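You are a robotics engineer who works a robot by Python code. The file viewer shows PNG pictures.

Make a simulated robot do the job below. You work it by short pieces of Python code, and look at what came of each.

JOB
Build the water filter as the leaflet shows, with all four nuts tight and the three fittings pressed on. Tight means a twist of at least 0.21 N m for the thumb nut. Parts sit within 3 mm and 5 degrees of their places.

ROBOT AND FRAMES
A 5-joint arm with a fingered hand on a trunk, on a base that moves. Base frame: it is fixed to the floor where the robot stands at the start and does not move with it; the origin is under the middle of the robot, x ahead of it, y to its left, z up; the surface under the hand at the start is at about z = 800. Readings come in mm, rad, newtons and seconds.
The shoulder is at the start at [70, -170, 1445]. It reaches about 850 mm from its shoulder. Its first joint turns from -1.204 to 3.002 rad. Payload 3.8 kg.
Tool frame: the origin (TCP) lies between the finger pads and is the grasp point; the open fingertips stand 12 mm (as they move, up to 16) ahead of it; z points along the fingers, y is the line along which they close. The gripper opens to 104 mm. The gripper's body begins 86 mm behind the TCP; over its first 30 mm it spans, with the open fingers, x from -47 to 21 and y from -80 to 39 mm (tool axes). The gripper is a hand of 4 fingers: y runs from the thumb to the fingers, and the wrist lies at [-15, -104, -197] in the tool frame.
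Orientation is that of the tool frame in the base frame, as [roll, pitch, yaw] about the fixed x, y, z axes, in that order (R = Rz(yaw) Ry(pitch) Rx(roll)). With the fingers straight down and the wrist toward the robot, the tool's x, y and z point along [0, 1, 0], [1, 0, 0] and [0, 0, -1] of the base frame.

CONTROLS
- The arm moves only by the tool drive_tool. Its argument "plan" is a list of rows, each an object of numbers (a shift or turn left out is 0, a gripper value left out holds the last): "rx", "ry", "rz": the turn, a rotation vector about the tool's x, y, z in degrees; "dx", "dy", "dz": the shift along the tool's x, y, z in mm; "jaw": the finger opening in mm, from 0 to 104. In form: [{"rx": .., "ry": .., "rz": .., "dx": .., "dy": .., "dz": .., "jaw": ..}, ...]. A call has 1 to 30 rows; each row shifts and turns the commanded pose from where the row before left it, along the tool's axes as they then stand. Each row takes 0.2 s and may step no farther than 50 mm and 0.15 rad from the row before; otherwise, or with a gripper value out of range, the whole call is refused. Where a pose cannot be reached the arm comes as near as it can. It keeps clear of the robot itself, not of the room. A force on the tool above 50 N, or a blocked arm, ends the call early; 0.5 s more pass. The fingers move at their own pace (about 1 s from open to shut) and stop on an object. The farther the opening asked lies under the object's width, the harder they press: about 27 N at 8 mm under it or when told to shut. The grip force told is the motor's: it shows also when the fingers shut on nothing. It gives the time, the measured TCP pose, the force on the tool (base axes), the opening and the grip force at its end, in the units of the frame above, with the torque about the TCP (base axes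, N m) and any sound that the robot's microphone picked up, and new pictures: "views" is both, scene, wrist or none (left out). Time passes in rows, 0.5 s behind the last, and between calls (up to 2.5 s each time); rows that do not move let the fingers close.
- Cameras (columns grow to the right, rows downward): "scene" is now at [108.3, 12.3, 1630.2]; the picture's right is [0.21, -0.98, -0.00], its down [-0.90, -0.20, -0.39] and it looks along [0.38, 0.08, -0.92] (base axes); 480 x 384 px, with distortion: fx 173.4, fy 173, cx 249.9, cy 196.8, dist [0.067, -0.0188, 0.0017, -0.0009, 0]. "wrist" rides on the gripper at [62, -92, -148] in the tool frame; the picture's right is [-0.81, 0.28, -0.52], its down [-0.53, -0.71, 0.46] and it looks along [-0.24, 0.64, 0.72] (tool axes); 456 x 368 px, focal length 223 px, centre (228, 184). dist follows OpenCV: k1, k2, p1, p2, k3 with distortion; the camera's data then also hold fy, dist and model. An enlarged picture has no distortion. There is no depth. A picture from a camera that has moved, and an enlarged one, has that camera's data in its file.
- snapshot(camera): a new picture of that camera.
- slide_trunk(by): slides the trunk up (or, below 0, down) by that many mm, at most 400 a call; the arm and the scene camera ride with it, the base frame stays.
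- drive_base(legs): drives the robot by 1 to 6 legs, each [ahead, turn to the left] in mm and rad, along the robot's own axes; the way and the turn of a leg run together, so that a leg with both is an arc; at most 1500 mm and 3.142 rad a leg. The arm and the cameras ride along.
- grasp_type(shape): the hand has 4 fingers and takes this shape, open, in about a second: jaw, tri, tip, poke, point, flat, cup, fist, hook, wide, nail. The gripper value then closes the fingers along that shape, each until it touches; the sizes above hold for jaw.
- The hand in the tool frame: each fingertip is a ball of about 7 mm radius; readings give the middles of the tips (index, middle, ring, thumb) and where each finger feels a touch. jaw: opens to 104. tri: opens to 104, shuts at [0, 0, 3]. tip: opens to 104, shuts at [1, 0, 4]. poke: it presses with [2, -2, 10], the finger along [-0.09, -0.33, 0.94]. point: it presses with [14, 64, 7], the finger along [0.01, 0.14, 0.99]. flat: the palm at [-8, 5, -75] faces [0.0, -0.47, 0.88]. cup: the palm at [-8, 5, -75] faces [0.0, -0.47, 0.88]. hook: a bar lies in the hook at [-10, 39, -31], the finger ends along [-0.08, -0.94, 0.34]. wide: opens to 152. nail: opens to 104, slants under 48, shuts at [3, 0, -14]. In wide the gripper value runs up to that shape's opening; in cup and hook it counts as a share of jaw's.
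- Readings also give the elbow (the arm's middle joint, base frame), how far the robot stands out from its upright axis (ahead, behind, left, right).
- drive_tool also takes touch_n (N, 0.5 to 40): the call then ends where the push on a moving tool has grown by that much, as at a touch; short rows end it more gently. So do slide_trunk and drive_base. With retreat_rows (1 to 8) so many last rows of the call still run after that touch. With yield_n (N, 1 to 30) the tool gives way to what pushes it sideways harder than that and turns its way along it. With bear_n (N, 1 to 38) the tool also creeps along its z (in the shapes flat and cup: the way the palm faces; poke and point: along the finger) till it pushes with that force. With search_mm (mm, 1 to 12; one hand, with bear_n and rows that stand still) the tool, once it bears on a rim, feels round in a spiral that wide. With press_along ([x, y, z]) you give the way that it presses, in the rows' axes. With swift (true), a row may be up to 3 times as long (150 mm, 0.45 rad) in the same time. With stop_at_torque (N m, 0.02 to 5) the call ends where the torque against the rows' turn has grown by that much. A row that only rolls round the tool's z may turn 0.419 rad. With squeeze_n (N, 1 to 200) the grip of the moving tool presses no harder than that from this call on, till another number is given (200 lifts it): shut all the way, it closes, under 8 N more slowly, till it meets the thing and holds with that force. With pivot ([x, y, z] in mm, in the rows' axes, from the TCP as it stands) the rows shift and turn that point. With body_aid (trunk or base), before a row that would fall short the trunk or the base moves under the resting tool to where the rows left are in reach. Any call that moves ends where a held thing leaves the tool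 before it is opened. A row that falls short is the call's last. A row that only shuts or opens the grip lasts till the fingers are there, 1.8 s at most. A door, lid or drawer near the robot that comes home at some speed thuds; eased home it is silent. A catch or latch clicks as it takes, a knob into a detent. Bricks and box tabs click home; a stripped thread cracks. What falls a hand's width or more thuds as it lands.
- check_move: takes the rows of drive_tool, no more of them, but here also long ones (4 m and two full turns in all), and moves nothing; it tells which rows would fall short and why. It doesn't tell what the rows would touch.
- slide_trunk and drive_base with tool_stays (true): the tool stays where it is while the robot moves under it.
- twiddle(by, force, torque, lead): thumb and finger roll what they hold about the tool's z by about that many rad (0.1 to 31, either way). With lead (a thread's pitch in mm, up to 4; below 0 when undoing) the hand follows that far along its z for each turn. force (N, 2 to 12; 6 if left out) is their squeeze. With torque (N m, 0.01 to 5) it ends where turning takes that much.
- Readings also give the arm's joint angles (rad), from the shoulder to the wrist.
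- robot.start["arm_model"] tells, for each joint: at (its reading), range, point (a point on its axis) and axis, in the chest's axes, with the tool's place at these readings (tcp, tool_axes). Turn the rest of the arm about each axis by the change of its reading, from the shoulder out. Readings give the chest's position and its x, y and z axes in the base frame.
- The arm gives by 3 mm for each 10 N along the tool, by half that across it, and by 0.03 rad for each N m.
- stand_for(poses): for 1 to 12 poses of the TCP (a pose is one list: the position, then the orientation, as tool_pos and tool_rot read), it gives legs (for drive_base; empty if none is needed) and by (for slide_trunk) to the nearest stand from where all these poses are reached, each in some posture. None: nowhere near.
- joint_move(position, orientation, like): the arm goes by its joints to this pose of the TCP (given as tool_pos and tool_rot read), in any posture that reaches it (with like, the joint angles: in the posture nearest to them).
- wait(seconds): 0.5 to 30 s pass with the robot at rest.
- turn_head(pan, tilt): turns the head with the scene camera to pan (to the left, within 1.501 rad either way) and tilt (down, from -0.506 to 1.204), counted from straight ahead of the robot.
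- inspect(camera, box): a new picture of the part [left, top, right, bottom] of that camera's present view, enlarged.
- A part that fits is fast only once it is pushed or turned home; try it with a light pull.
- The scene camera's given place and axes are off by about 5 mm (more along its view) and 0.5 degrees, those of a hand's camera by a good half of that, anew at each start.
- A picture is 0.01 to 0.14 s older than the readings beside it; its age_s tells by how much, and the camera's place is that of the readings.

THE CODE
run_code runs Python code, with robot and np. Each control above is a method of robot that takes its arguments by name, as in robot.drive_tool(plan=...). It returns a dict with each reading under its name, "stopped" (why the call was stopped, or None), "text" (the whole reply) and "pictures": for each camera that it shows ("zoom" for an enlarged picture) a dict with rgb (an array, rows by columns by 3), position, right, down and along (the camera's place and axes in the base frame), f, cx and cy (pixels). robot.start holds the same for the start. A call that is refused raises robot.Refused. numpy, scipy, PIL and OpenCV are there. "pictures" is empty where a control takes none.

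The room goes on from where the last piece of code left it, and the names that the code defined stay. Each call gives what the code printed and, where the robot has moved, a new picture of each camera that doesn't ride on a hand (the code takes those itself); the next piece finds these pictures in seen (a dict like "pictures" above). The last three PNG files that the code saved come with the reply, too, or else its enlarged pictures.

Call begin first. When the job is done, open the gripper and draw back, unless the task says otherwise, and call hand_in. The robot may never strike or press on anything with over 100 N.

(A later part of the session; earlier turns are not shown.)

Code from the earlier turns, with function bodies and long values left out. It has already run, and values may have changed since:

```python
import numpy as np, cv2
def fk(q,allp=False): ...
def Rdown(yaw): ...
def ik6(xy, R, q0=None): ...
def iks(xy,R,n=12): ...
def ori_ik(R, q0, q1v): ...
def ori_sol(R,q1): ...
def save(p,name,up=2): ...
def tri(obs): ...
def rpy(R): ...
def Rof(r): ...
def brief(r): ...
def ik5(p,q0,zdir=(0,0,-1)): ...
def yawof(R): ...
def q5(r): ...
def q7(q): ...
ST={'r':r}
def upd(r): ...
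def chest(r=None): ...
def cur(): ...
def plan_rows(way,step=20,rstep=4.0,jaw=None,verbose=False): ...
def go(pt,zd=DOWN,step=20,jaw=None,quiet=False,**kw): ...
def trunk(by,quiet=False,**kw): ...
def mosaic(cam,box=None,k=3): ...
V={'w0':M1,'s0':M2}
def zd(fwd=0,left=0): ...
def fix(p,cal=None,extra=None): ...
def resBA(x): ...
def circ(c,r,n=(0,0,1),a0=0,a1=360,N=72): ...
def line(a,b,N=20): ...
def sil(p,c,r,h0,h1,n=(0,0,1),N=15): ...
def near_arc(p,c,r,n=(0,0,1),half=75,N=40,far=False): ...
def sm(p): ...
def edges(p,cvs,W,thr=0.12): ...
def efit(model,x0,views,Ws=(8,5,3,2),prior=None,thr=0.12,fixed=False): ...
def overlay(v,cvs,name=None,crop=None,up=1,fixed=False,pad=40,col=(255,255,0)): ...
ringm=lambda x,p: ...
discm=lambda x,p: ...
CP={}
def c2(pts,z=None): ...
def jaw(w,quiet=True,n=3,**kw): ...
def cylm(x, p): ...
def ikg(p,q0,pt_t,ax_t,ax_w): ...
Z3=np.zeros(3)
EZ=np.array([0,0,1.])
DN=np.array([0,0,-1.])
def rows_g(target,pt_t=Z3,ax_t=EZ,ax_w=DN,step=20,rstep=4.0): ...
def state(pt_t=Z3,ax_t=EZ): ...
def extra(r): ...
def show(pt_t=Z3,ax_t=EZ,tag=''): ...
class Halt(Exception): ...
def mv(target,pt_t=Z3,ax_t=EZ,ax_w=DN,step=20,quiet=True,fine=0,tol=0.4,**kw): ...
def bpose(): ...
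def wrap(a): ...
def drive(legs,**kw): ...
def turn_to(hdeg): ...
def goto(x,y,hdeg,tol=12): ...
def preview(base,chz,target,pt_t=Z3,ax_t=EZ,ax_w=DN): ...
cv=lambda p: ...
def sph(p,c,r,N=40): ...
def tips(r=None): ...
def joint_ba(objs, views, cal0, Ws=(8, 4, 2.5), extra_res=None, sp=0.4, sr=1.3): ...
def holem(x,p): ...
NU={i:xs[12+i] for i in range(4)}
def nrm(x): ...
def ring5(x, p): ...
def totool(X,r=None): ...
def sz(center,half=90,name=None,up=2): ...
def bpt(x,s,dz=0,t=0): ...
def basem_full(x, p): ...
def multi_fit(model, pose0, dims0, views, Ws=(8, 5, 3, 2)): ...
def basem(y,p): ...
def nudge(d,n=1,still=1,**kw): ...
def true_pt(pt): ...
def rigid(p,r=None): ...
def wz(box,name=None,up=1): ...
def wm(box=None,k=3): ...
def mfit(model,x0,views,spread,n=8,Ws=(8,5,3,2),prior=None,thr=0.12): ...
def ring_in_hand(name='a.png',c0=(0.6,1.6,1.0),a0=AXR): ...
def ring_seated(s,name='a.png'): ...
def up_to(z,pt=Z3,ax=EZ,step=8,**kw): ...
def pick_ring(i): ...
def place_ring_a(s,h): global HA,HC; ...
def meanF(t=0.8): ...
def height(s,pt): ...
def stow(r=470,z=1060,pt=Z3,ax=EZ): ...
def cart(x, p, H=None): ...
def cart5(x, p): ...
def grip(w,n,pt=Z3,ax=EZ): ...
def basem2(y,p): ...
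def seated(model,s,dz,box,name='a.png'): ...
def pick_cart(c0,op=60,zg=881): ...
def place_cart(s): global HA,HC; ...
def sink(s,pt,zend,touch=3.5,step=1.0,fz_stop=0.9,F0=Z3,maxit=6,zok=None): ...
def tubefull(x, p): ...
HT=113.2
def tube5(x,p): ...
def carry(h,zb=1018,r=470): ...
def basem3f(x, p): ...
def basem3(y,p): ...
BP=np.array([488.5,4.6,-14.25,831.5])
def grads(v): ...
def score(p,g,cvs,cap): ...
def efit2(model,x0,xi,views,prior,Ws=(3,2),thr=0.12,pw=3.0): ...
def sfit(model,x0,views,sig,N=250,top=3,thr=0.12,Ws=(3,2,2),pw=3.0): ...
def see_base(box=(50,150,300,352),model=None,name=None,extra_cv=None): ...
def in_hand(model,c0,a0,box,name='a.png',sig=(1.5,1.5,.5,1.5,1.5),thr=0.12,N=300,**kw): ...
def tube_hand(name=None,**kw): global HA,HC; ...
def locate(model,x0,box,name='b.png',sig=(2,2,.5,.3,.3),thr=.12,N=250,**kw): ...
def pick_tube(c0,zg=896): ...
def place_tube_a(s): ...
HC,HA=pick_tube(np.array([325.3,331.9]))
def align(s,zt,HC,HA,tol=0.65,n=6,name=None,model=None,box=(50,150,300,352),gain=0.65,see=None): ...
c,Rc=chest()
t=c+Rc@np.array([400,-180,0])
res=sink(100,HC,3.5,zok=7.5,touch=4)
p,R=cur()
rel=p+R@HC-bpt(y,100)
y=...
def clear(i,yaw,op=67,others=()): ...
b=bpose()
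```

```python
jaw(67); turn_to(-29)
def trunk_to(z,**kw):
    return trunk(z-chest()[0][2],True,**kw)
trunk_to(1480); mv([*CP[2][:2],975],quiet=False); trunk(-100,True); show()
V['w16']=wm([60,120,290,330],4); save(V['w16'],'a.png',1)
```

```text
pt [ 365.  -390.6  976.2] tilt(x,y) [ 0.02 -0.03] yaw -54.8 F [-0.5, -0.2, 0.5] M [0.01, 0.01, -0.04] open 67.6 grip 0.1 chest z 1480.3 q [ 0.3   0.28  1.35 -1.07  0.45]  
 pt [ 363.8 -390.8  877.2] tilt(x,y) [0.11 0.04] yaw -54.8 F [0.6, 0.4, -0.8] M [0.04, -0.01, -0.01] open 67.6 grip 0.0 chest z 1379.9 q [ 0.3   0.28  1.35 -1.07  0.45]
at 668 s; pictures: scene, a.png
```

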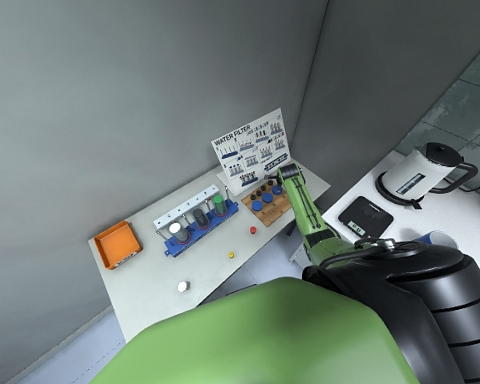

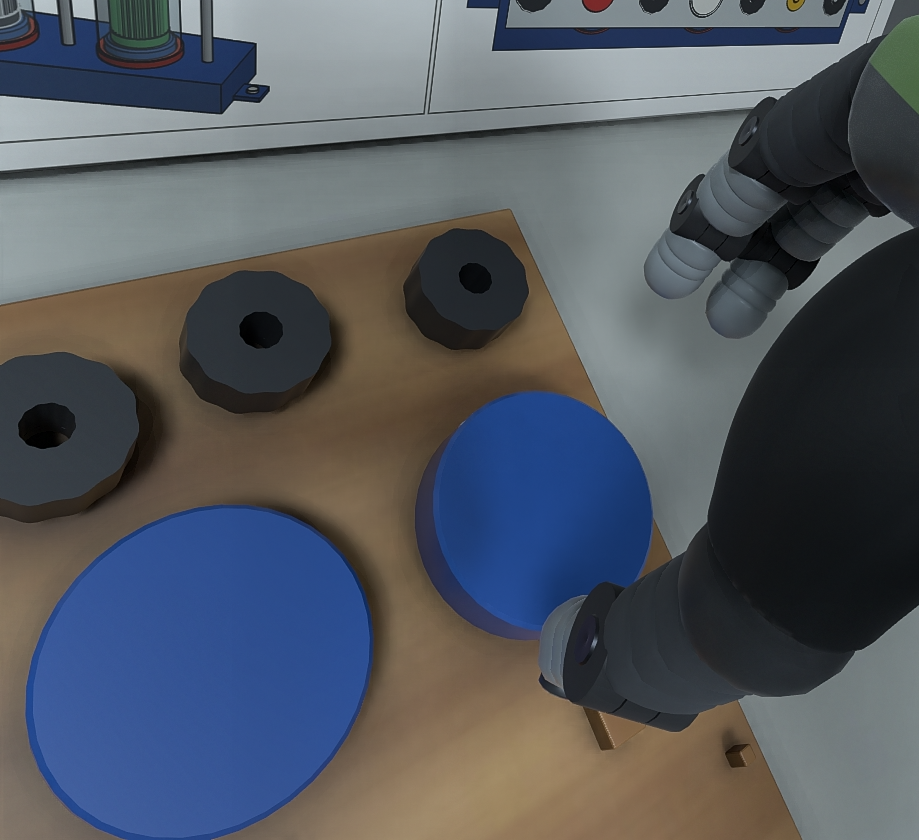

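```python
def capf(x,p): # x,y,z(bevel lower edge),R,h
    return [circ(x[:3],x[3],N=100),near_arc(p,x[:3]-np.array([0,0,x[4]]),x[3],half=70)]
for i,ks in [(2,['w16','w7','w3']),(1,['w16','w7','w2']),(0,['w3','w2'])]:
    d,P_,m=multi_fit(capf,[*CP[i][:2],827.3],[28.3,13],[V[k] for k in ks],Ws=(5,3,2)); print(d,m,P_)
overlay(V['w3'],lambda p:capf(np.r_[P_[0],d],p),'a.png',[500,520,700,720],4)
```

```text
[28.25 12.96] 0.11160157839857447 [[ 364.2  -390.42  827.3 ]
 [ 363.2  -391.    826.41]
 [ 360.79 -389.05  829.95]]
[28.2  12.92] 0.09069055662537882 [[ 370.81 -316.17  827.88]
 [ 370.07 -316.39  826.99]
 [ 370.38 -316.92  827.64]]
[28.18 13.03] 0.12176406189749003 [[ 377.22 -243.25  828.16]
 [ 377.47 -242.64  827.54]]
at 668 s; pictures: a.png
```

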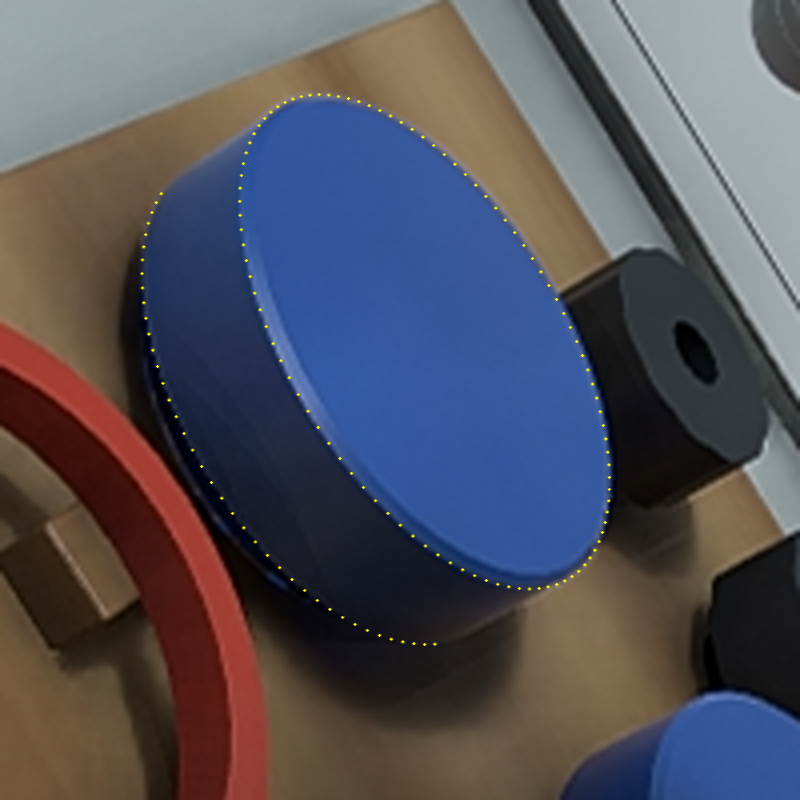

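```python
def cap5(x,p): # centre of the body's underside
    n=nrm(x[3:5]/100); return [circ(x[:3]+13*n,28.2,n,N=110),near_arc(p,x[:3],28.2,n,half=70,N=45)]
def tstep(dz,touch=3):
    r=trunk(dz,True,touch_n=touch); return r
def lateral_to(c,pt=Z3,ax=EZ,tol=0.9,n=4):
    ST['pt'],ST['ax']=pt,ax
    for k in range(n):
        p,R=cur(); e=np.r_[c-(p+R@pt)[:2],0]
        if np.linalg.norm(e)<tol: break
        nudge(e*.8,n=max(1,int(np.linalg.norm(e)/3)))
def pick_cap(i,ax=EZ):
    x,q=locate(cap5,[*CP[i][:2],814.3,0,0],[110,180,280,317],sig=(2,2,.5,.3,.3)); assert q[1]>.55 and np.linalg.norm(x[:2]-CP[i][:2])<4
    c=x[:2]-(cur()[1]@np.array([0,1.0,0]))[:2]
    lateral_to(c,ax=ax); trunk(845-cur()[0][2],True); lateral_to(c,ax=ax); show(ax_t=ax)
    r=nudge((0,0,825-cur()[0][2]),n=14,touch_n=2.5); show(ax_t=ax); assert not r['stopped']
    grip(42,10); jaw(42); c0=totool([*x[:2],814.3]); a0=cur()[1].T@DN
    trunk(40,True); show(ax_t=ax)
    return in_hand(cap5,[0,1,c0[2]],a0,[140,170,292,292],sig=(1.5,1.5,1,2.5,2.5),N=400)
HC,HA=pick_cap(2)
```

```text
located [ 364.29 -390.29  814.46    0.02    0.02] (0.1, 0.81, 0.88)
 pt [ 363.5 -390.2  844.4] tilt(x,y) [0.11 0.04] yaw -54.8 F [-0.2, 0.0, 0.6] M [0.01, 0.02, -0.01] open 67.6 grip 0.1 chest z 1347.9 q [ 0.3   0.27  1.35 -1.07  0.45]  
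 pt [ 363.  -387.9  826.8] tilt(x,y) [ 0.01 -0.11] yaw -53.7 F [-0.5, 0.0, -0.1] M [0.02, 0.01, 0.02] open 67.6 grip 0.0 chest z 1347.9 q [ 0.29  0.27  1.3  -1.    0.43]  
grip pt [ 362.8 -388.2  826.5] tilt(x,y) [ 0.01 -0.11] yaw -53.7 F [0.0, 0.1, -0.1] M [0.0, 0.01, 0.0] open 48.8 grip 9.9 chest z 1347.9 q [ 0.29  0.27  1.29 -1.    0.43]  ['mean force: [0.05, 0.03, 0.02]', 'touch: [[8.7, 26.8, 3.4], [-7.9, 27.0, 4.3], -, [0.2, -27.8, 2.6]]']
 pt [ 363.3 -388.7  865.2] tilt(x,y) [ 0.01 -0.11] yaw -53.7 F [-0.2, -0.4, -0.1] M [-0.02, -0.01, -0.01] open 48.8 grip 10.0 chest z 1388.0 q [ 0.3   0.27  1.29 -1.    0.43]  ['touch: [[8.5, 26.6, 4.1], [-8.0, 26.6, 4.2], -, [-0.4, -27.9, 2.3]]']
in hand [ 365.12 -390.06  854.06   -0.74   -0.7 ] (0.08, 0.59, 0.6) tool [ 0.67  2.16 11.15] [ 1.11 -0.29 99.99]
at 679 s; pictures: scene, b.png, a.png
```

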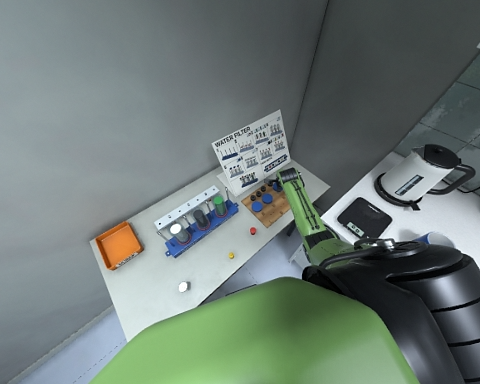

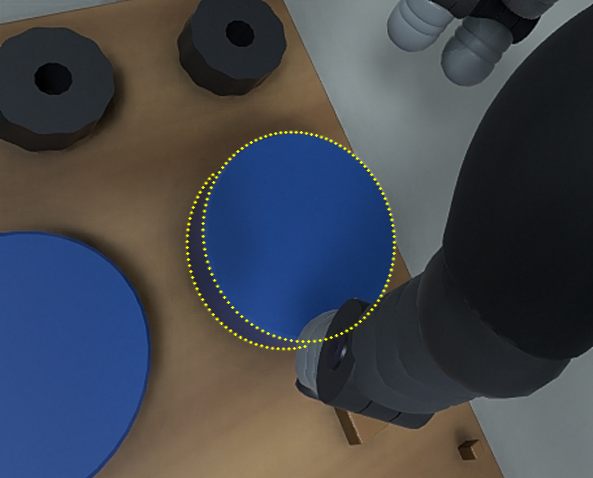

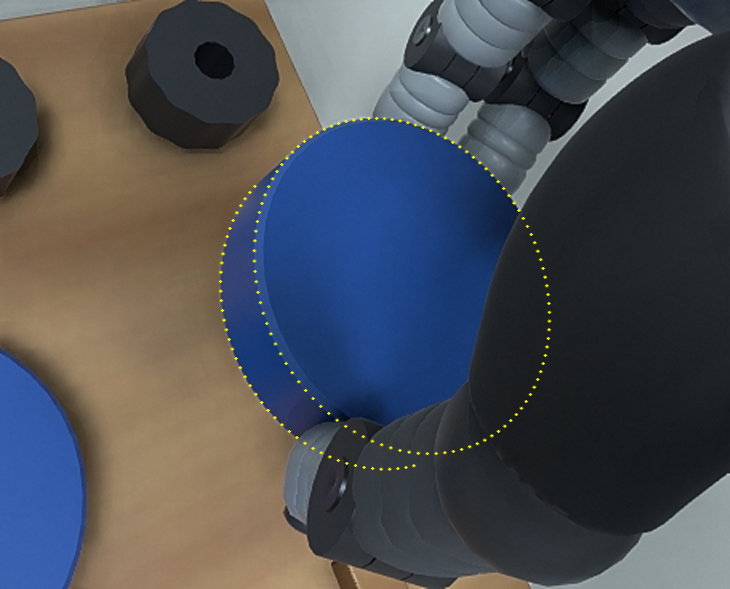

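```python
ZT=5.7+HT   # tube top above base top
def align2(s,zt,off,tol=0.6,n=6,name=None,box=(30,140,300,358),gain=0.65):
    ST['pt'],ST['ax']=HC,HA
    for it in range(n):
        y,q=see_base(box,basem3,name); p,R=cur(); t=bpt(y,s,zt)+np.r_[off,0]; e=t-(p+R@HC); a=np.degrees((R@HA)[:2])
        print(f'  base {y} {q} err {e} tilt {a}')
        if np.linalg.norm(e[:2])<tol and abs(e[2])<2.0: break
        if it<n-1: nudge(e*gain*[1,1,abs(e[2])>1.5],n=max(1,int(np.linalg.norm(e)/2)))
    return y,e
def place_cap_a(s,h):
    global HC,HA
    trunk_to(1470); c,Rc=chest(); t=c+Rc@np.array([440,-170,0]); up_to(960,HC,HA,step=12); t[2]=1030; mv(t,HC,HA,step=12); turn_to(h)
    mv(bpt(BP,s,195),HC,HA); mv(bpt(BP,s,ZT+45),HC,HA,step=6,quiet=False)
    y,q=see_base((30,160,288,368)); z=ST['zb']
    x,q2=sfit(tube5,[*bpt(y,s,5.7),0,0],[z],[.7,.7,.3,.4,.4],thr=.06); off=(x[:3]+HT*nrm(x[3:5]/100)-bpt(y,s))[:3]; print('tube top rel',off,q,q2)
    overlay(z,lambda p:tube5(x,p),'b.png',up=1.4)
    HC,HA=in_hand(cap5,HC,HA,[140,170,292,292],None,sig=(1,1,.7,2,2))
    r=mv(bpt(BP,s,ZT+13),HC,HA,step=4,touch_n=3,quiet=False); assert not r['stopped']
    ST['off']=off[:2]
    return align2(s,ZT+10.5,off[:2],name='a.png')
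place_cap_a(100,13)
```

```text
pt [499.1 106.1 995.8] tilt(x,y) [0.17 0.27] yaw 10.8 F [-0.1, 0.1, -0.9] M [0.02, -0.01, 0.0] open 48.6 grip 10.4 chest z 1469.8 q [-0.06  0.04  2.   -1.28  0.04]  ['touch: [[8.5, 27.5, 4.5], [-7.9, 27.4, 4.1], -, [-0.7, -28.0, 3.3]]']
tube top rel [  0.01   0.17 118.76] (0.29, 0.34, 0.43) (0.3, 0.45, 0.62)
in hand [498.95 105.99 995.81  -0.61  -0.49] (0.09, 0.55, 0.59) tool [ 0.59  2.01 11.1 ] [ 1.07  0.03 99.99]
 pt [497.5 105.  962.8] tilt(x,y) [0.27 0.09] yaw 11.0 F [0.2, -0.4, -0.1] M [0.0, 0.0, 0.0] open 48.6 grip 10.1 chest z 1469.8 q [-0.08  0.04  1.9  -1.17  0.04]  ['touch: [[7.8, 27.2, 4.3], [-7.7, 27.1, 4.0], -, [-0.3, -28.2, 2.3]]']
  base [486.66   4.04 -14.28 832.04] (0.34, 0.34, 0.4) err [-1.36 -1.21 -1.37] tilt [0.27 0.09]
  base [486.62   5.2  -14.37 832.94] (0.4, 0.35, 0.37) err [-0.44 -0.46 -0.96] tilt [0.27 0.09]
  base [487.04   5.2  -14.34 832.5 ] (0.32, 0.34, 0.38) err [-0.35 -0.45 -1.71] tilt [0.27 0.09]
at 695 s; pictures: scene, b.png, a.png
```

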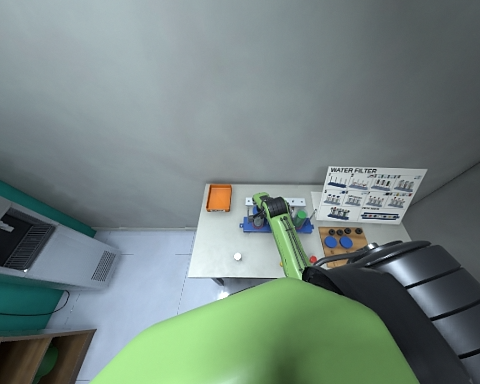

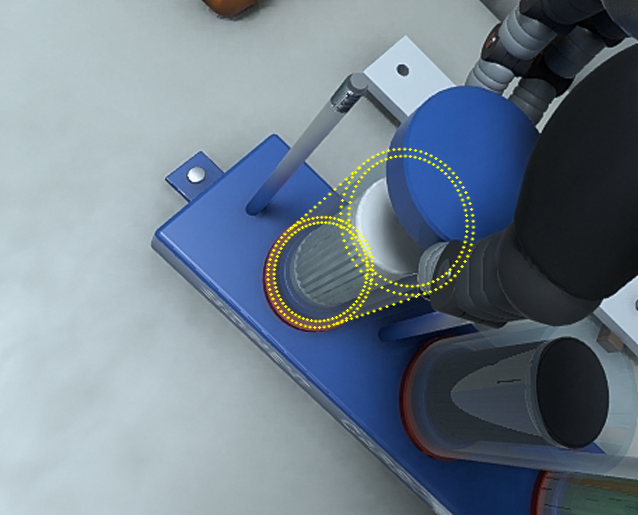

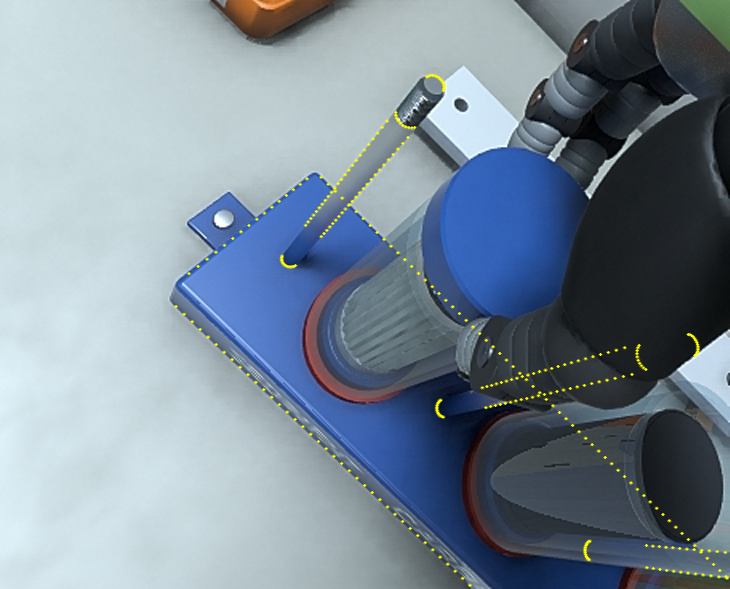

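```python
def finish_cap(s):
    global HC,HA
    nudge((-.2,-.2,0)) if False else None
    res=sink(s,HC,ZT-2.5,zok=ZT+2,touch=3.5); print(res); show(HC,HA)
    HC,HA=in_hand(cap5,HC,HA,[140,170,292,292],'b.png',sig=(1,1,1,2,2)); y,q=see_base((30,140,300,358)); p,R=cur(); rel=p+R@HC-bpt(y,s,ZT); print('rel',rel)
    if abs(rel[2])<1.8:
        jaw(68); up_to(1010,step=6,touch_n=5)
        y,q=see_base((30,160,288,368)); z=ST['zb']; x,q2=sfit(cap5,[*bpt(y,s,ZT),0,0],[z],[1,1,1,2,2]); print('cap seated rel',x[:3]-bpt(y,s,ZT),x[3:],q2)
        overlay(z,lambda p:cap5(x,p),'a.png',up=1.4); up_to(1040); return True
    return False
finish_cap(100)
```

```text
at [  0.65   0.99 116.91] F [-0.04 -0.12  1.1 ] M [-0.02  0.01  0.  ] stopped True
seated
 pt [498.6 105.1 948.4] tilt(x,y) [ 0.29 -0.02] yaw 11.0 F [0.2, -0.8, 1.3] M [-0.02, 0.01, 0.0] open 48.6 grip 9.6 chest z 1469.8 q [-0.09  0.04  1.86 -1.13  0.04]  ['mean force: [-0.04, -0.12, 1.1]', 'touch: [[8.2, 26.8, 4.0], [-9.0, 26.1, 4.7], -, [0.0, -27.9, 2.7]]']
in hand [498.59 105.09 948.58  -0.11  -0.26] (0.11, 0.57, 0.59) tool [ 0.54  1.96 10.93] [ 1.44 -0.31 99.99]
rel [ 0.69 -0.39 -2.02]
at 699 s; pictures: scene, b.png
```

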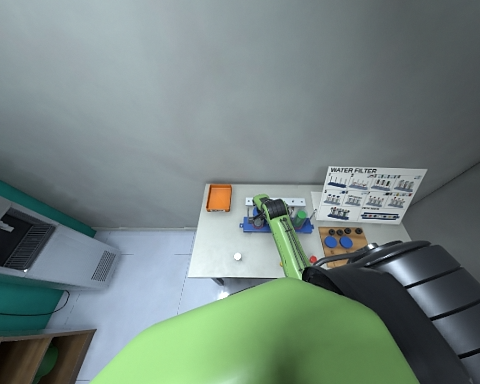

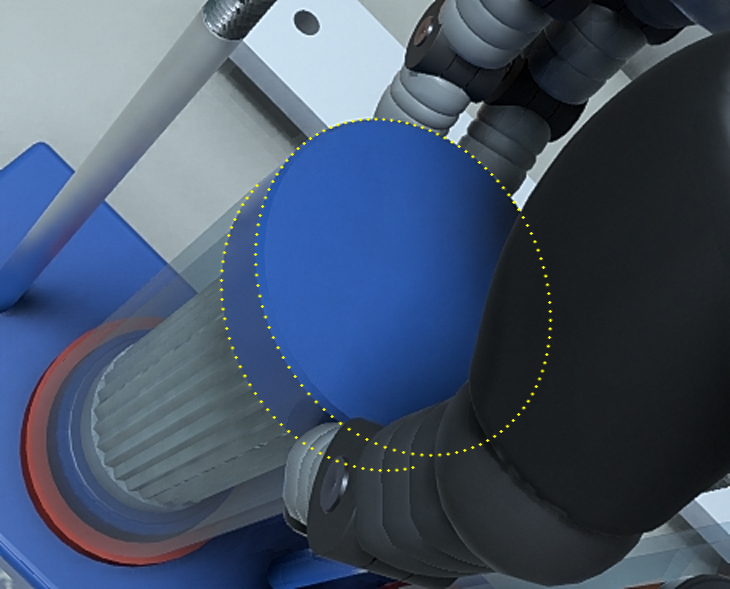

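```python
def release_cap(s):
    jaw(67); up_to(1010,step=6,touch_n=5)
    y,q=see_base((30,160,288,368)); z=ST['zb']; x,q2=sfit(cap5,[*bpt(y,s,ZT-1),0,0],[z],[1,1,1,2,2]); print('cap seated rel',x[:3]-bpt(y,s,ZT),x[3:],q2)
    overlay(z,lambda p:cap5(x,p),'c.png',up=1.4); up_to(1045)
release_cap(100)
stow(r=430,z=1050); turn_to(-15); trunk_to(1480)
mv([*CP[1][:2],1015],quiet=False,step=12); print(clear(1,yawof(cur()[1]),others=(0,)))
```

```text
cap seated rel [ 0.03 -0.35 -1.95] [0.42 0.1 ] (0.08, 0.84, 0.83)
 pt [ 369.3 -316.1 1013.4] tilt(x,y) [-0.12 -0.03] yaw -60.1 F [0.2, -0.4, 0.0] M [0.02, 0.02, 0.0] open 66.0 grip 0.1 chest z 1478.2 q [ 0.02  0.49  1.78 -1.36  0.9 ]  
7.1640388501137195
at 714 s; pictures: scene, c.png
```

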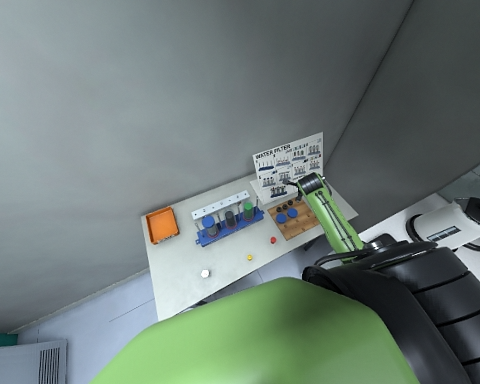

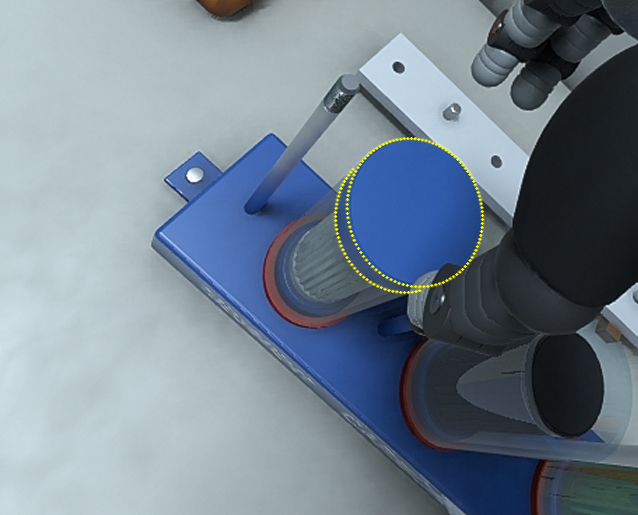

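```python
ZT=117.3
trunk(875-cur()[0][2],True)
HC,HA=pick_cap(1)
place_cap_a(0,1)
```

```text
located [ 371.7  -316.12  814.38   -0.      0.01] (0.07, 0.81, 0.9)
 pt [ 371.4 -316.   845.5] tilt(x,y) [0.08 0.21] yaw -60.2 F [-0.3, -0.1, -0.3] M [0.01, 0.02, 0.02] open 66.0 grip 0.0 chest z 1311.0 q [ 0.02  0.48  1.78 -1.36  0.89]  
 pt [ 370.  -316.4  823.2] tilt(x,y) [0.09 0.3 ] yaw -58.0 F [0.3, 0.4, 0.1] M [0.01, -0.02, -0.02] open 66.0 grip 0.0 chest z 1311.0 q [ 0.01  0.47  1.72 -1.27  0.86]  
grip pt [ 370.1 -316.5  823.1] tilt(x,y) [0.09 0.3 ] yaw -58.0 F [0.9, 0.3, 0.5] M [0.01, -0.01, -0.01] open 49.0 grip 10.4 chest z 1311.0 q [ 0.    0.47  1.72 -1.27  0.86]  ['mean force: [0.03, 0.13, -0.18]', 'touch: [[6.9, 26.8, 4.2], [-7.1, 28.4, 3.9], -, [-1.3, -27.5, 3.8]]']
 pt [ 370.9 -315.3  862.9] tilt(x,y) [-0.01  0.24] yaw -58.0 F [0.1, 1.0, 0.0] M [0.05, 0.01, -0.02] open 49.5 grip 10.3 chest z 1350.8 q [ 0.01  0.47  1.72 -1.27  0.86]  ['touch: [[7.2, 26.8, 4.0], [-7.0, 27.1, 3.5], -, [-0.4, -25.9, 3.0]]']
in hand [ 372.04 -317.39  854.8     0.25   -0.09] (0.08, 0.54, 0.6) tool [-0.16  2.41  8.09] [ -0.36   0.15 100.  ]
 pt [491.2   3.9 995.6] tilt(x,y) [ 0.29 -0.16] yaw -2.3 F [-0.4, 0.4, -0.5] M [-0.01, -0.01, -0.01] open 48.8 grip 10.5 chest z 1468.0 q [-0.02  0.04  1.95 -1.28  0.07]  ['touch: [[7.5, 26.8, 3.4], [-6.9, 26.7, 4.5], -, [-0.1, -27.3, 3.1]]']
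tube top rel [ -0.01   0.15 118.86] (0.29, 0.42, 0.48) (0.18, 0.46, 0.63)
in hand [491.02   4.09 995.78  -0.55  -0.06] (0.08, 0.56, 0.59) tool [-0.03  2.19  7.93] [ -0.02   0.19 100.  ]
 pt [486.6   3.7 959.2] tilt(x,y) [-0.09  0.11] yaw -2.3 F [-0.2, 1.1, -0.3] M [-0.01, 0.03, -0.01] open 48.8 grip 9.6 chest z 1468.0 q [-0.04  0.04  1.85 -1.16  0.07]  ['touch: [[7.4, 26.7, 4.0], [-7.3, 27.5, 3.9], -, [0.1, -27.7, 3.9]]']
  base [488.88   4.54 -14.29 830.89] (0.27, 0.37, 0.44) err [ 2.3   0.99 -0.47] tilt [-0.09  0.11]
  base [489.34   5.86 -14.25 831.91] (0.37, 0.37, 0.46) err [ 1.25 -0.21 -1.36] tilt [0.03 0.22]
  base [488.28   4.37 -14.21 831.26] (0.38, 0.36, 0.46) err [ 0.29  0.21 -0.91] tilt [0.02 0.1 ]
at 742 s; pictures: scene, b.png, a.png
```

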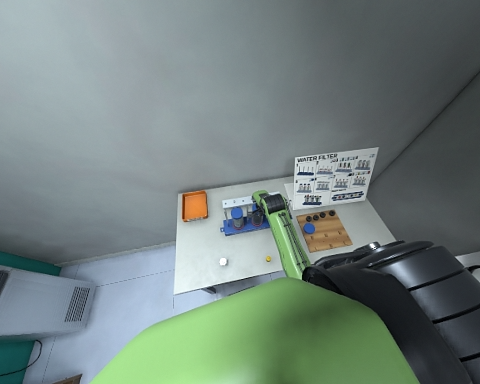

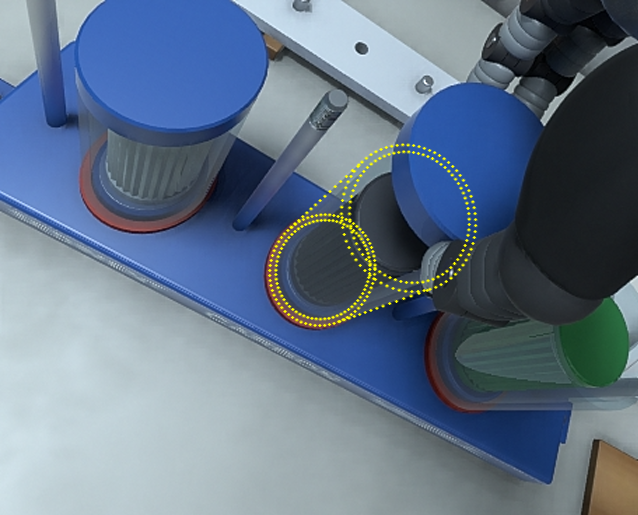

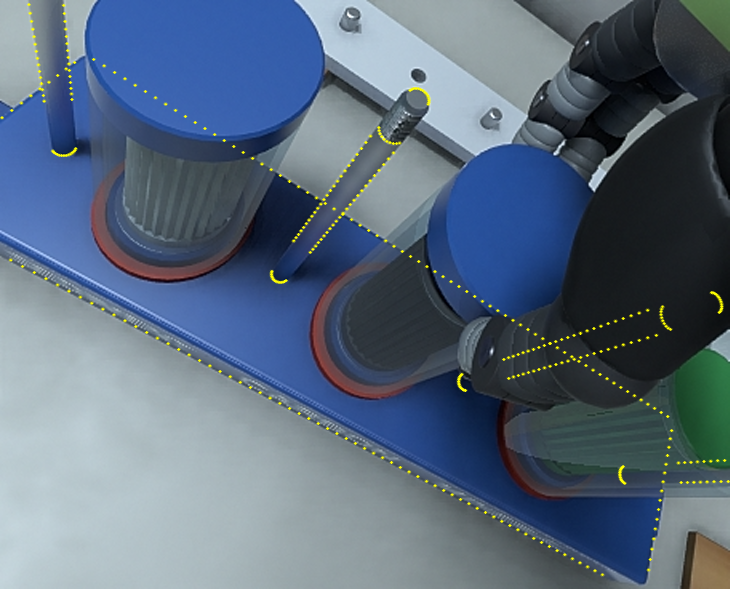

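```python
print(finish_cap(0))
b=bpose()
for tl in (0,-6):
  a=np.radians(tl); ax=np.array([np.sin(a),0,np.cos(a)])
  for h in (-8,-4,-2,0):
    for cz in (1300,1280,1260):
        s=preview([b[0],b[1],h],cz,[*CP[0][:2],825],ax_t=ax)
        if ' e 0.0' in s: print(tl,h,cz,s)
```

```text
at [ -1.43   0.19 117.97] F [0.   0.   1.03] M [-0.01 -0.03 -0.04] stopped True
seated
 pt [487.1   4.8 949.5] tilt(x,y) [-0.04 -0.07] yaw -2.1 F [-0.2, -1.1, 1.1] M [-0.01, -0.03, -0.04] open 48.0 grip 10.5 chest z 1468.0 q [-0.04  0.04  1.81 -1.13  0.06]  ['mean force: [0.0, 0.0, 1.03]', 'touch: [[7.0, 27.0, 3.7], [-6.5, 26.2, 4.4], -, [-1.1, -26.5, 2.8]]']
in hand [486.79   4.49 949.58   0.21   0.06] (0.1, 0.56, 0.59) tool [-0.33  1.93  7.82] [  0.03   0.06 100.  ]
rel [-0.89 -0.02  1.08]
cap seated rel [-0.41 -0.05 -0.45] [0.5  0.03] (0.07, 0.86, 0.89)
True
0 -8 1300 rel [ 420. -356. -475.] yaw -49.5 q [-0.17  0.51  1.94 -1.33  0.93] e 0.0 elbow [  13. -170. 1003.]
0 -8 1280 rel [ 420. -356. -455.] yaw -52.2 q [-0.15  0.52  2.   -1.42  0.97] e 0.0 elbow [  19. -175.  985.]
0 -8 1260 rel [ 420. -356. -435.] yaw -55.1 q [-0.12  0.54  2.05 -1.52  1.  ] e 0.0 elbow [  26. -179.  967.]
0 -4 1300 rel [ 394. -385. -475.] yaw -54.5 q [-0.23  0.59  1.96 -1.38  1.13] e 0.0 elbow [  20. -192. 1019.]
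0 -4 1280 rel [ 394. -385. -455.] yaw -58.6 q [-0.2   0.6   2.01 -1.49  1.18] e 0.0 elbow [  28. -195. 1000.]
0 -4 1260 rel [ 394. -385. -435.] yaw -62.8 q [-0.17  0.61  2.06 -1.6   1.22] e 0.0 elbow [  37. -198.  981.]
0 -2 1300 rel [ 380. -398. -475.] yaw -57.9 q [-0.26  0.63  1.97 -1.41  1.23] e 0.0 elbow [  26. -201. 1027.]
0 -2 1280 rel [ 380. -398. -455.] yaw -63.0 q [-0.23  0.64  2.02 -1.54  1.29] e 0.0 elbow [  35. -203. 1007.]
0 -2 1260 rel [ 380. -398. -435.] yaw -68.3 q [-0.18  0.64  2.06 -1.66  1.35] e 0.0 elbow [  47. -205.  987.]
0 0 1300 rel [ 366. -411. -475.] yaw -62.4 q [-0.28  0.66  1.97 -1.46  1.35] e 0.0 elbow [  35. -208. 1034.]
0 0 1280 rel [ 366. -411. -455.] yaw -69.0 q [-0.24  0.66  2.01 -1.61  1.42] e 0.0 elbow [  47. -208. 1012.]
0 0 1260 rel [ 366. -411. -435.] yaw -76.0 q [-0.18  0.66  2.05 -1.75  1.49] e 0.0 elbow [  61. -208.  990.]
-6 -8 1300 rel [ 420. -356. -475.] yaw -57.2 q [-0.19  0.52  1.95 -1.31  1.12] e 0.0 elbow [   6. -173. 1006.]
-6 -8 1280 rel [ 420. -356. -455.] yaw -59.9 q [-0.18  0.54  2.01 -1.4   1.16] e 0.0 elbow [  11. -178.  988.]
-6 -8 1260 rel [ 420. -356. -435.] yaw -62.8 q [-0.15  0.55  2.06 -1.5   1.19] e 0.0 elbow [  18. -183.  970.]
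-6 -4 1300 rel [ 394. -385. -475.] yaw -61.7 q [-0.26  0.61  1.97 -1.35  1.31] e 0.0 elbow [  12. -195. 1023.]
-6 -4 1280 rel [ 394. -385. -455.] yaw -65.8 q [-0.23  0.62  2.03 -1.46  1.36] e 0.0 elbow [  20. -199. 1004.]
-6 -4 1260 rel [ 394. -385. -435.] yaw -70.1 q [-0.2   0.63  2.07 -1.58  1.41] e 0.0 elbow [  29. -202.  985.]
-6 -2 1300 rel [ 380. -398. -475.] yaw -64.7 q [-0.29  0.64  1.98 -1.38  1.42] e 0.0 elbow [  18. -205. 1031.]
-6 -2 1280 rel [ 380. -398. -455.] yaw -69.8 q [-0.26  0.65  2.03 -1.51  1.48] e 0.0 elbow [  27. -207. 1011.]
-6 -2 1260 rel [ 380. -398. -435.] yaw -75.2 q [-0.22  0.65  2.07 -1.64  1.53] e 0.0 elbow [  38. -208.  990.]
-6 0 1300 rel [ 366. -411. -475.] yaw -68.7 q [-0.31  0.67  1.99 -1.43  1.53] e 0.0 elbow [  27. -212. 1039.]
-6 0 1280 rel [ 366. -411. -455.] yaw -75.3 q [-0.27  0.67  2.03 -1.58  1.6 ] e 0.0 elbow [  38. -212. 1017.]
-6 0 1260 rel [ 366. -411. -435.] yaw -82.1 q [-0.22  0.67  2.07 -1.73  1.66] e 0.0 elbow [  52. -211.  994.]
at 751 s; pictures: scene, b.png, a.png
```

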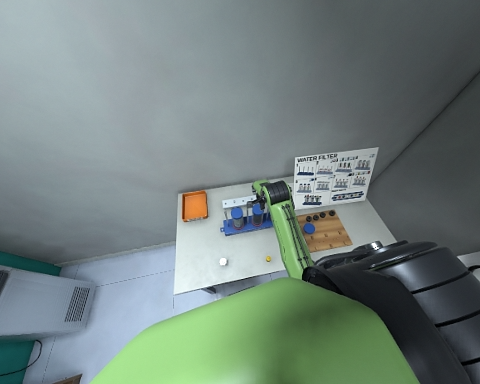

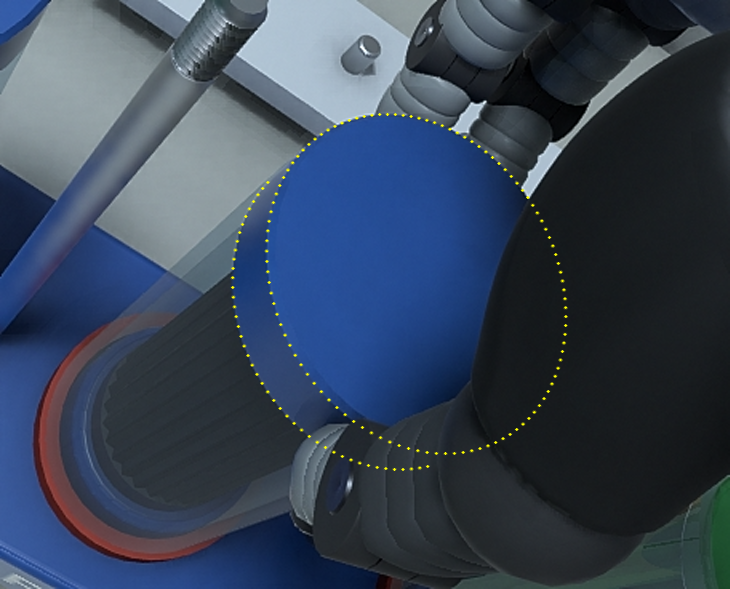

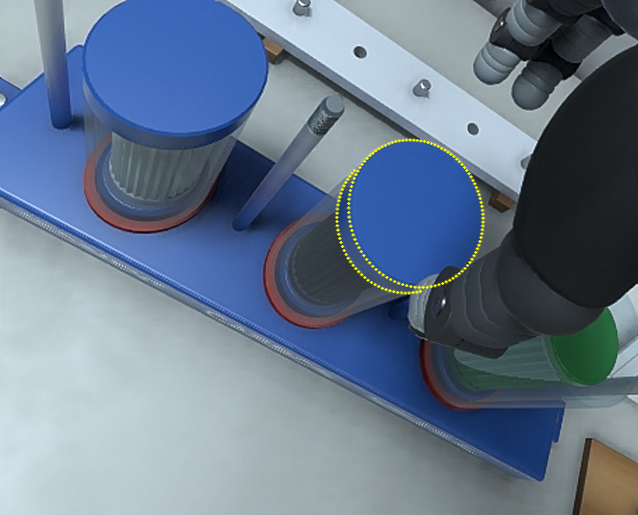

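```python
mv([420,-60,1060]); trunk_to(1480); turn_to(0)
mv([400,-150,1060]); mv([*CP[0][:2],1055],quiet=False,step=8); yw=yawof(cur()[1]); print(clear(0,yw),clear(0,yw+7))
assert -88<yw<-73
trunk(875-cur()[0][2],True)
HC,HA=pick_cap(0)
```

```text
pt [ 375.3 -243.8 1053.7] tilt(x,y) [-0.07  0.08] yaw -80.4 F [-0.3, -0.4, -0.9] M [-0.02, 0.03, -0.03] open 67.7 grip 0.0 chest z 1477.9 q [-0.15  0.65  2.06 -1.84  1.53]  
16.286835057334894 11.076861292371017
located [ 377.16 -244.13  814.25   -0.01   -0.06] (0.07, 0.84, 0.9)
 pt [ 377.5 -243.   845.1] tilt(x,y) [-0.12  0.01] yaw -79.1 F [-0.6, 0.2, 0.8] M [0.02, -0.01, 0.02] open 67.7 grip 0.0 chest z 1270.3 q [-0.15  0.65  2.06 -1.82  1.51]  
 pt [ 376.1 -242.4  825. ] tilt(x,y) [-0.24 -0.18] yaw -71.8 F [0.0, -1.0, 0.0] M [-0.03, 0.02, 0.01] open 67.7 grip 0.0 chest z 1270.3 q [-0.21  0.66  2.03 -1.68  1.44]  
grip pt [ 376.1 -242.4  825. ] tilt(x,y) [-0.26 -0.12] yaw -71.8 F [0.4, 0.2, -0.1] M [0.03, -0.01, -0.03] open 48.6 grip 9.8 chest z 1270.3 q [-0.21  0.66  2.03 -1.68  1.44]  ['mean force: [0.22, -0.03, -0.05]', 'touch: [[7.9, 26.8, 4.1], [-8.5, 26.9, 3.8], -, [0.4, -26.6, 3.0]]']
 pt [ 376.5 -242.   864.2] tilt(x,y) [-0.26 -0.12] yaw -71.8 F [0.4, -0.8, 0.5] M [-0.01, 0.02, 0.03] open 48.6 grip 9.4 chest z 1309.1 q [-0.21  0.66  2.03 -1.68  1.44]  ['touch: [[8.7, 26.8, 3.4], [-8.4, 27.1, 4.2], -, [0.9, -26.6, 2.5]]']
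in hand [ 377.68 -243.85  854.21    0.43   -0.85] (0.1, 0.57, 0.59) tool [0.59 2.12 9.99] [ 0.35 -1.   99.99]
at 771 s; pictures: scene, b.png, a.png
```

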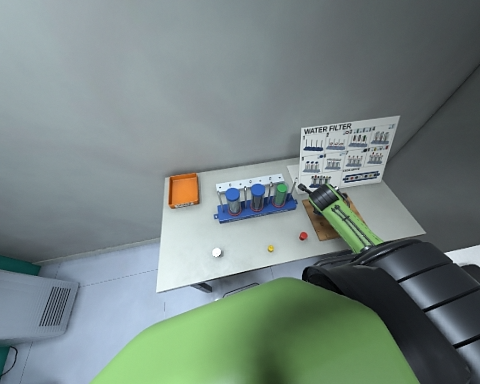

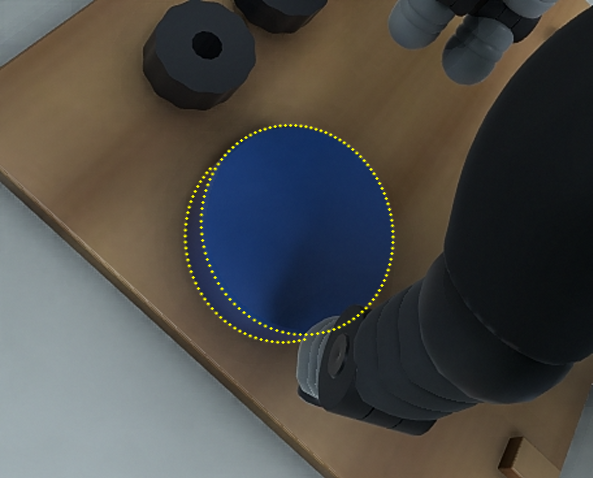

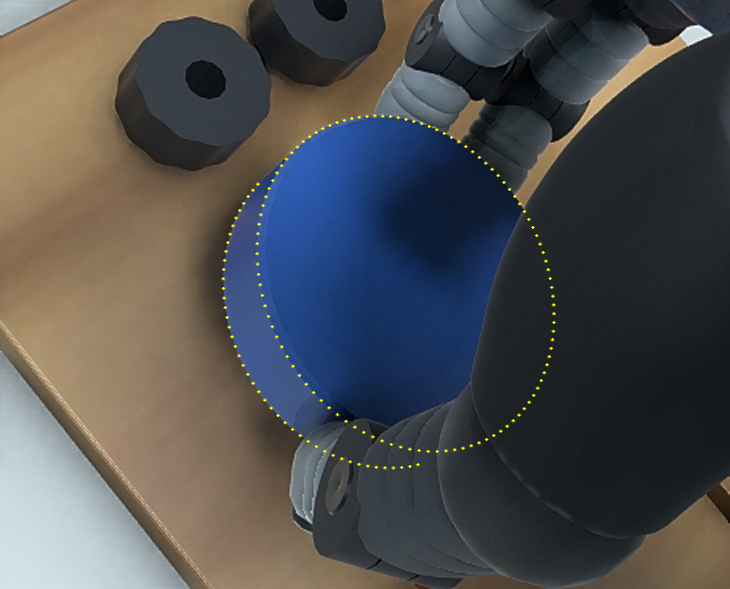

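```python
_up=up_to
def up_to(z,pt=Z3,ax=EZ,step=8,**kw):
    p,R=cur(); t=p+R@pt
    if t[2]>=z-0.5: return ST['r']
    t[2]=z; return mv(t,pt,ax,step=step,**kw)
place_cap_a(-100,-10)
```

```text
!! pt [ 395.6 -190.3 1020.5] tilt(x,y) [-0.07  0.2 ] yaw -47.8 F [-0.3, 0.0, 0.1] M [0.02, 0.03, 0.01] open 39.8 grip 0.0 chest z 1468.3 q [-0.26  0.6   2.14 -1.5   1.1 ] STOP stopped in row 7: the held thing left the tool; the commanded pose is now the measured one ['heard: thud', 'stopped in row 7: the held thing left the tool; the commanded pose is now the measured one']
Traceback (most recent call last):
  File "code99", line 7, in <module>
    place_cap_a(-100,-10)
    ~~~~~~~~~~~^^^^^^^^^^
  File "code93", line 13, in place_cap_a
    trunk_to(1470); c,Rc=chest(); t=c+Rc@np.array([440,-170,0]); up_to(960,HC,HA,step=12); t[2]=1030; mv(t,HC,HA,step=12); turn_to(h)
                                                                                                      ~~^^^^^^^^^^^^^^^^^
  File "code27", line 44, in mv
    raise Halt()
Halt
at 775 s; pictures: scene
```

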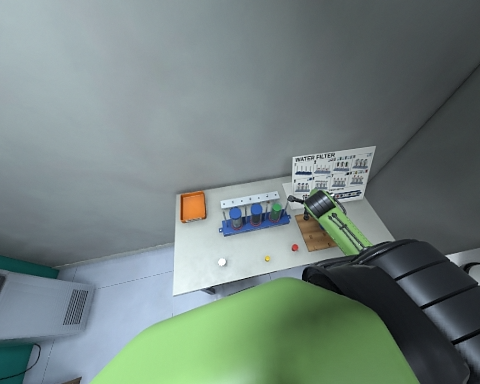

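```python
print(ST['r']['text'])
p=robot.snapshot(camera='wrist')['pictures']['wrist']; save(p,'a.png',2)
upd(robot.wait(seconds=2))
m=mosaic('scene',[165,140,400,300],4); save(m,'b.png',1.2)
```

```text
time: 774.9
tool_pos: [393.7, -189.1, 1030.5]
tool_rot: [3.135, 0.002, 0.737]
wrist_force: [-0.3, 0.0, 0.1]
moment: [0.02, 0.03, 0.01]
opening: 39.8
grasp_force: 0.0
shape: tri
fingertips: [[8.5, 27.0, 3.6], [-8.6, 27.8, 3.9], [-25.0, -6.5, -56.6], [-0.8, -27.8, 3.1]]
joint angles: [-0.255, 0.597, 0.0, 2.138, 0.0, -1.503, 1.101]
elbow: [37.9, -191.8, 1190.6]
joints allow a turn about the tool's z of: [0.0, 0.0]
trunk travel left (down, up): [-921.0, 19.0]
robot x, y, heading: [10.9, 165.5, -0.001]
stands out: [431.0, 272.0, 309.0, 435.0]
chest position: [10.3, 167.7, 1468.3]
chest axes: [[1.0, 0.0005, 0.0], [-0.0005, 1.0, 0.0008], [0.0, -0.0008, 1.0]]
head pan, tilt: [-0.3, 0.998]
heard: thud
stopped in row 7: the held thing left the tool; the commanded pose is now the measured one
at 777 s; pictures: scene, a.png, b.png
```

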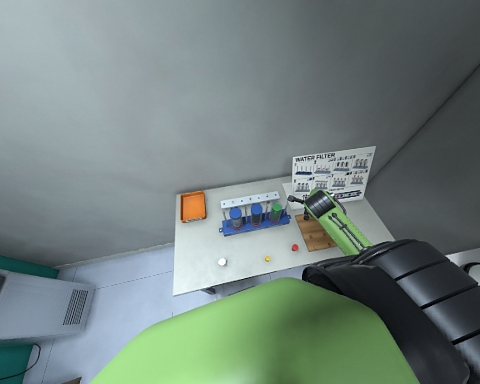

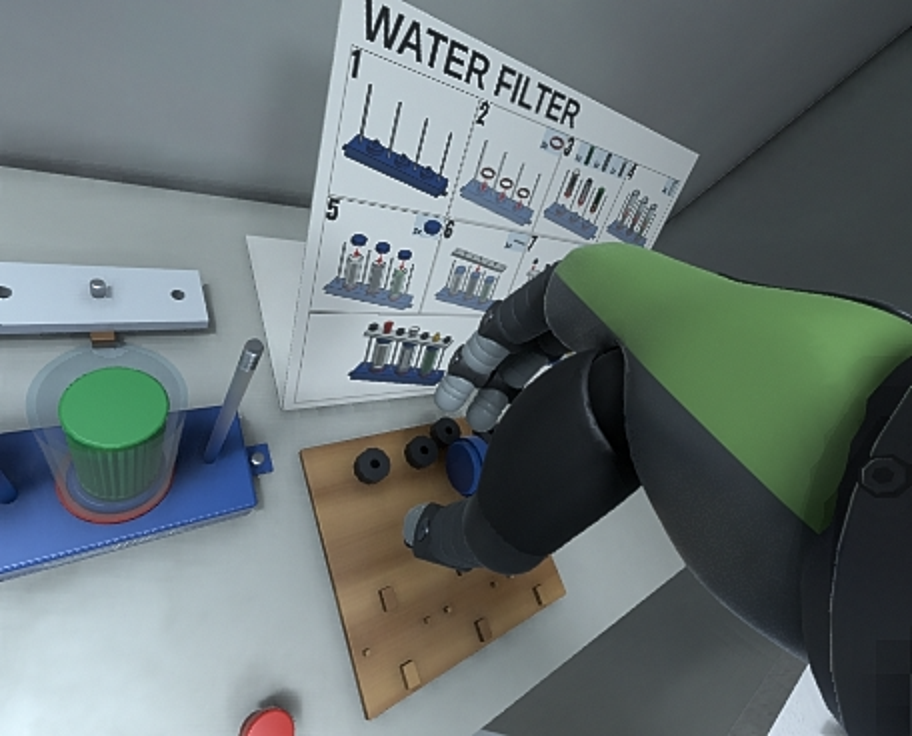

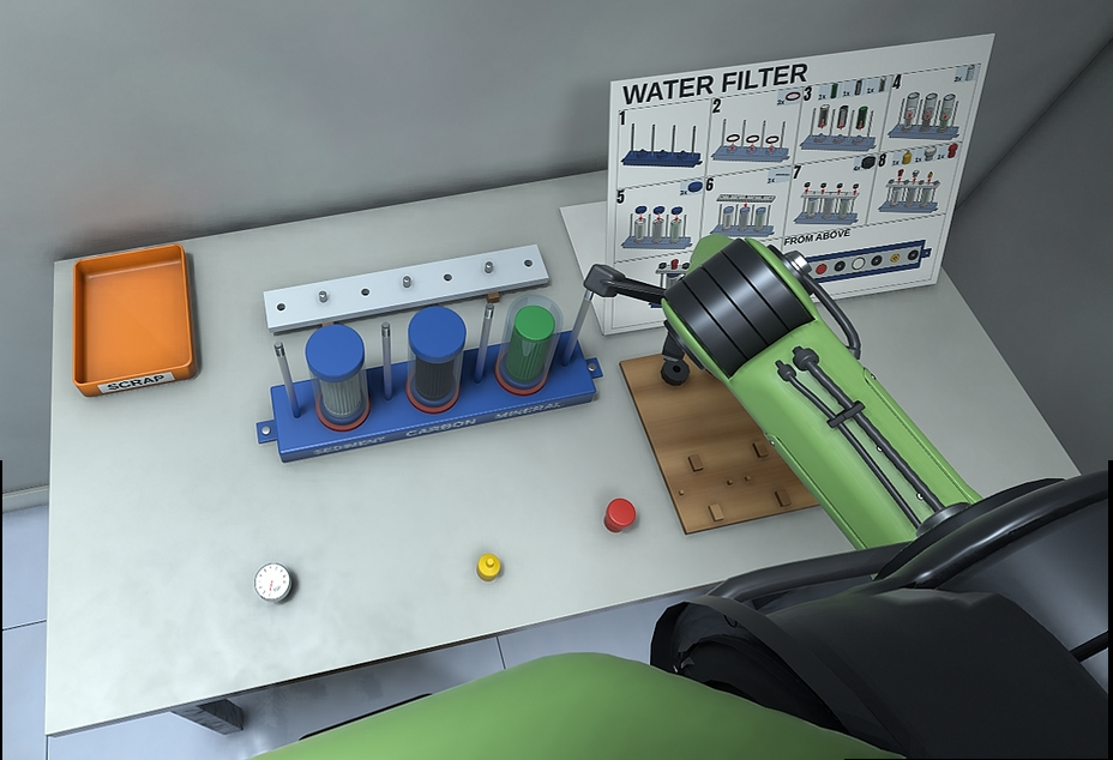

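```python
jaw(100); mv([400,-150,1040]); turn_to(-22); mv([335,-330,1000]); mv([335,-360,915],quiet=False)
V['w17']=wm([20,60,300,340],4); save(V['w17'],'a.png',1)
```

```text
pt [ 336.3 -359.7  916.6] tilt(x,y) [-0.04 -0.35] yaw -55.6 F [0.2, 0.2, 0.0] M [-0.01, -0.01, 0.0] open 97.9 grip 0.1 chest z 1468.0 q [ 0.07  0.39  1.43 -0.97  0.67]
at 785 s; pictures: scene, a.png
```

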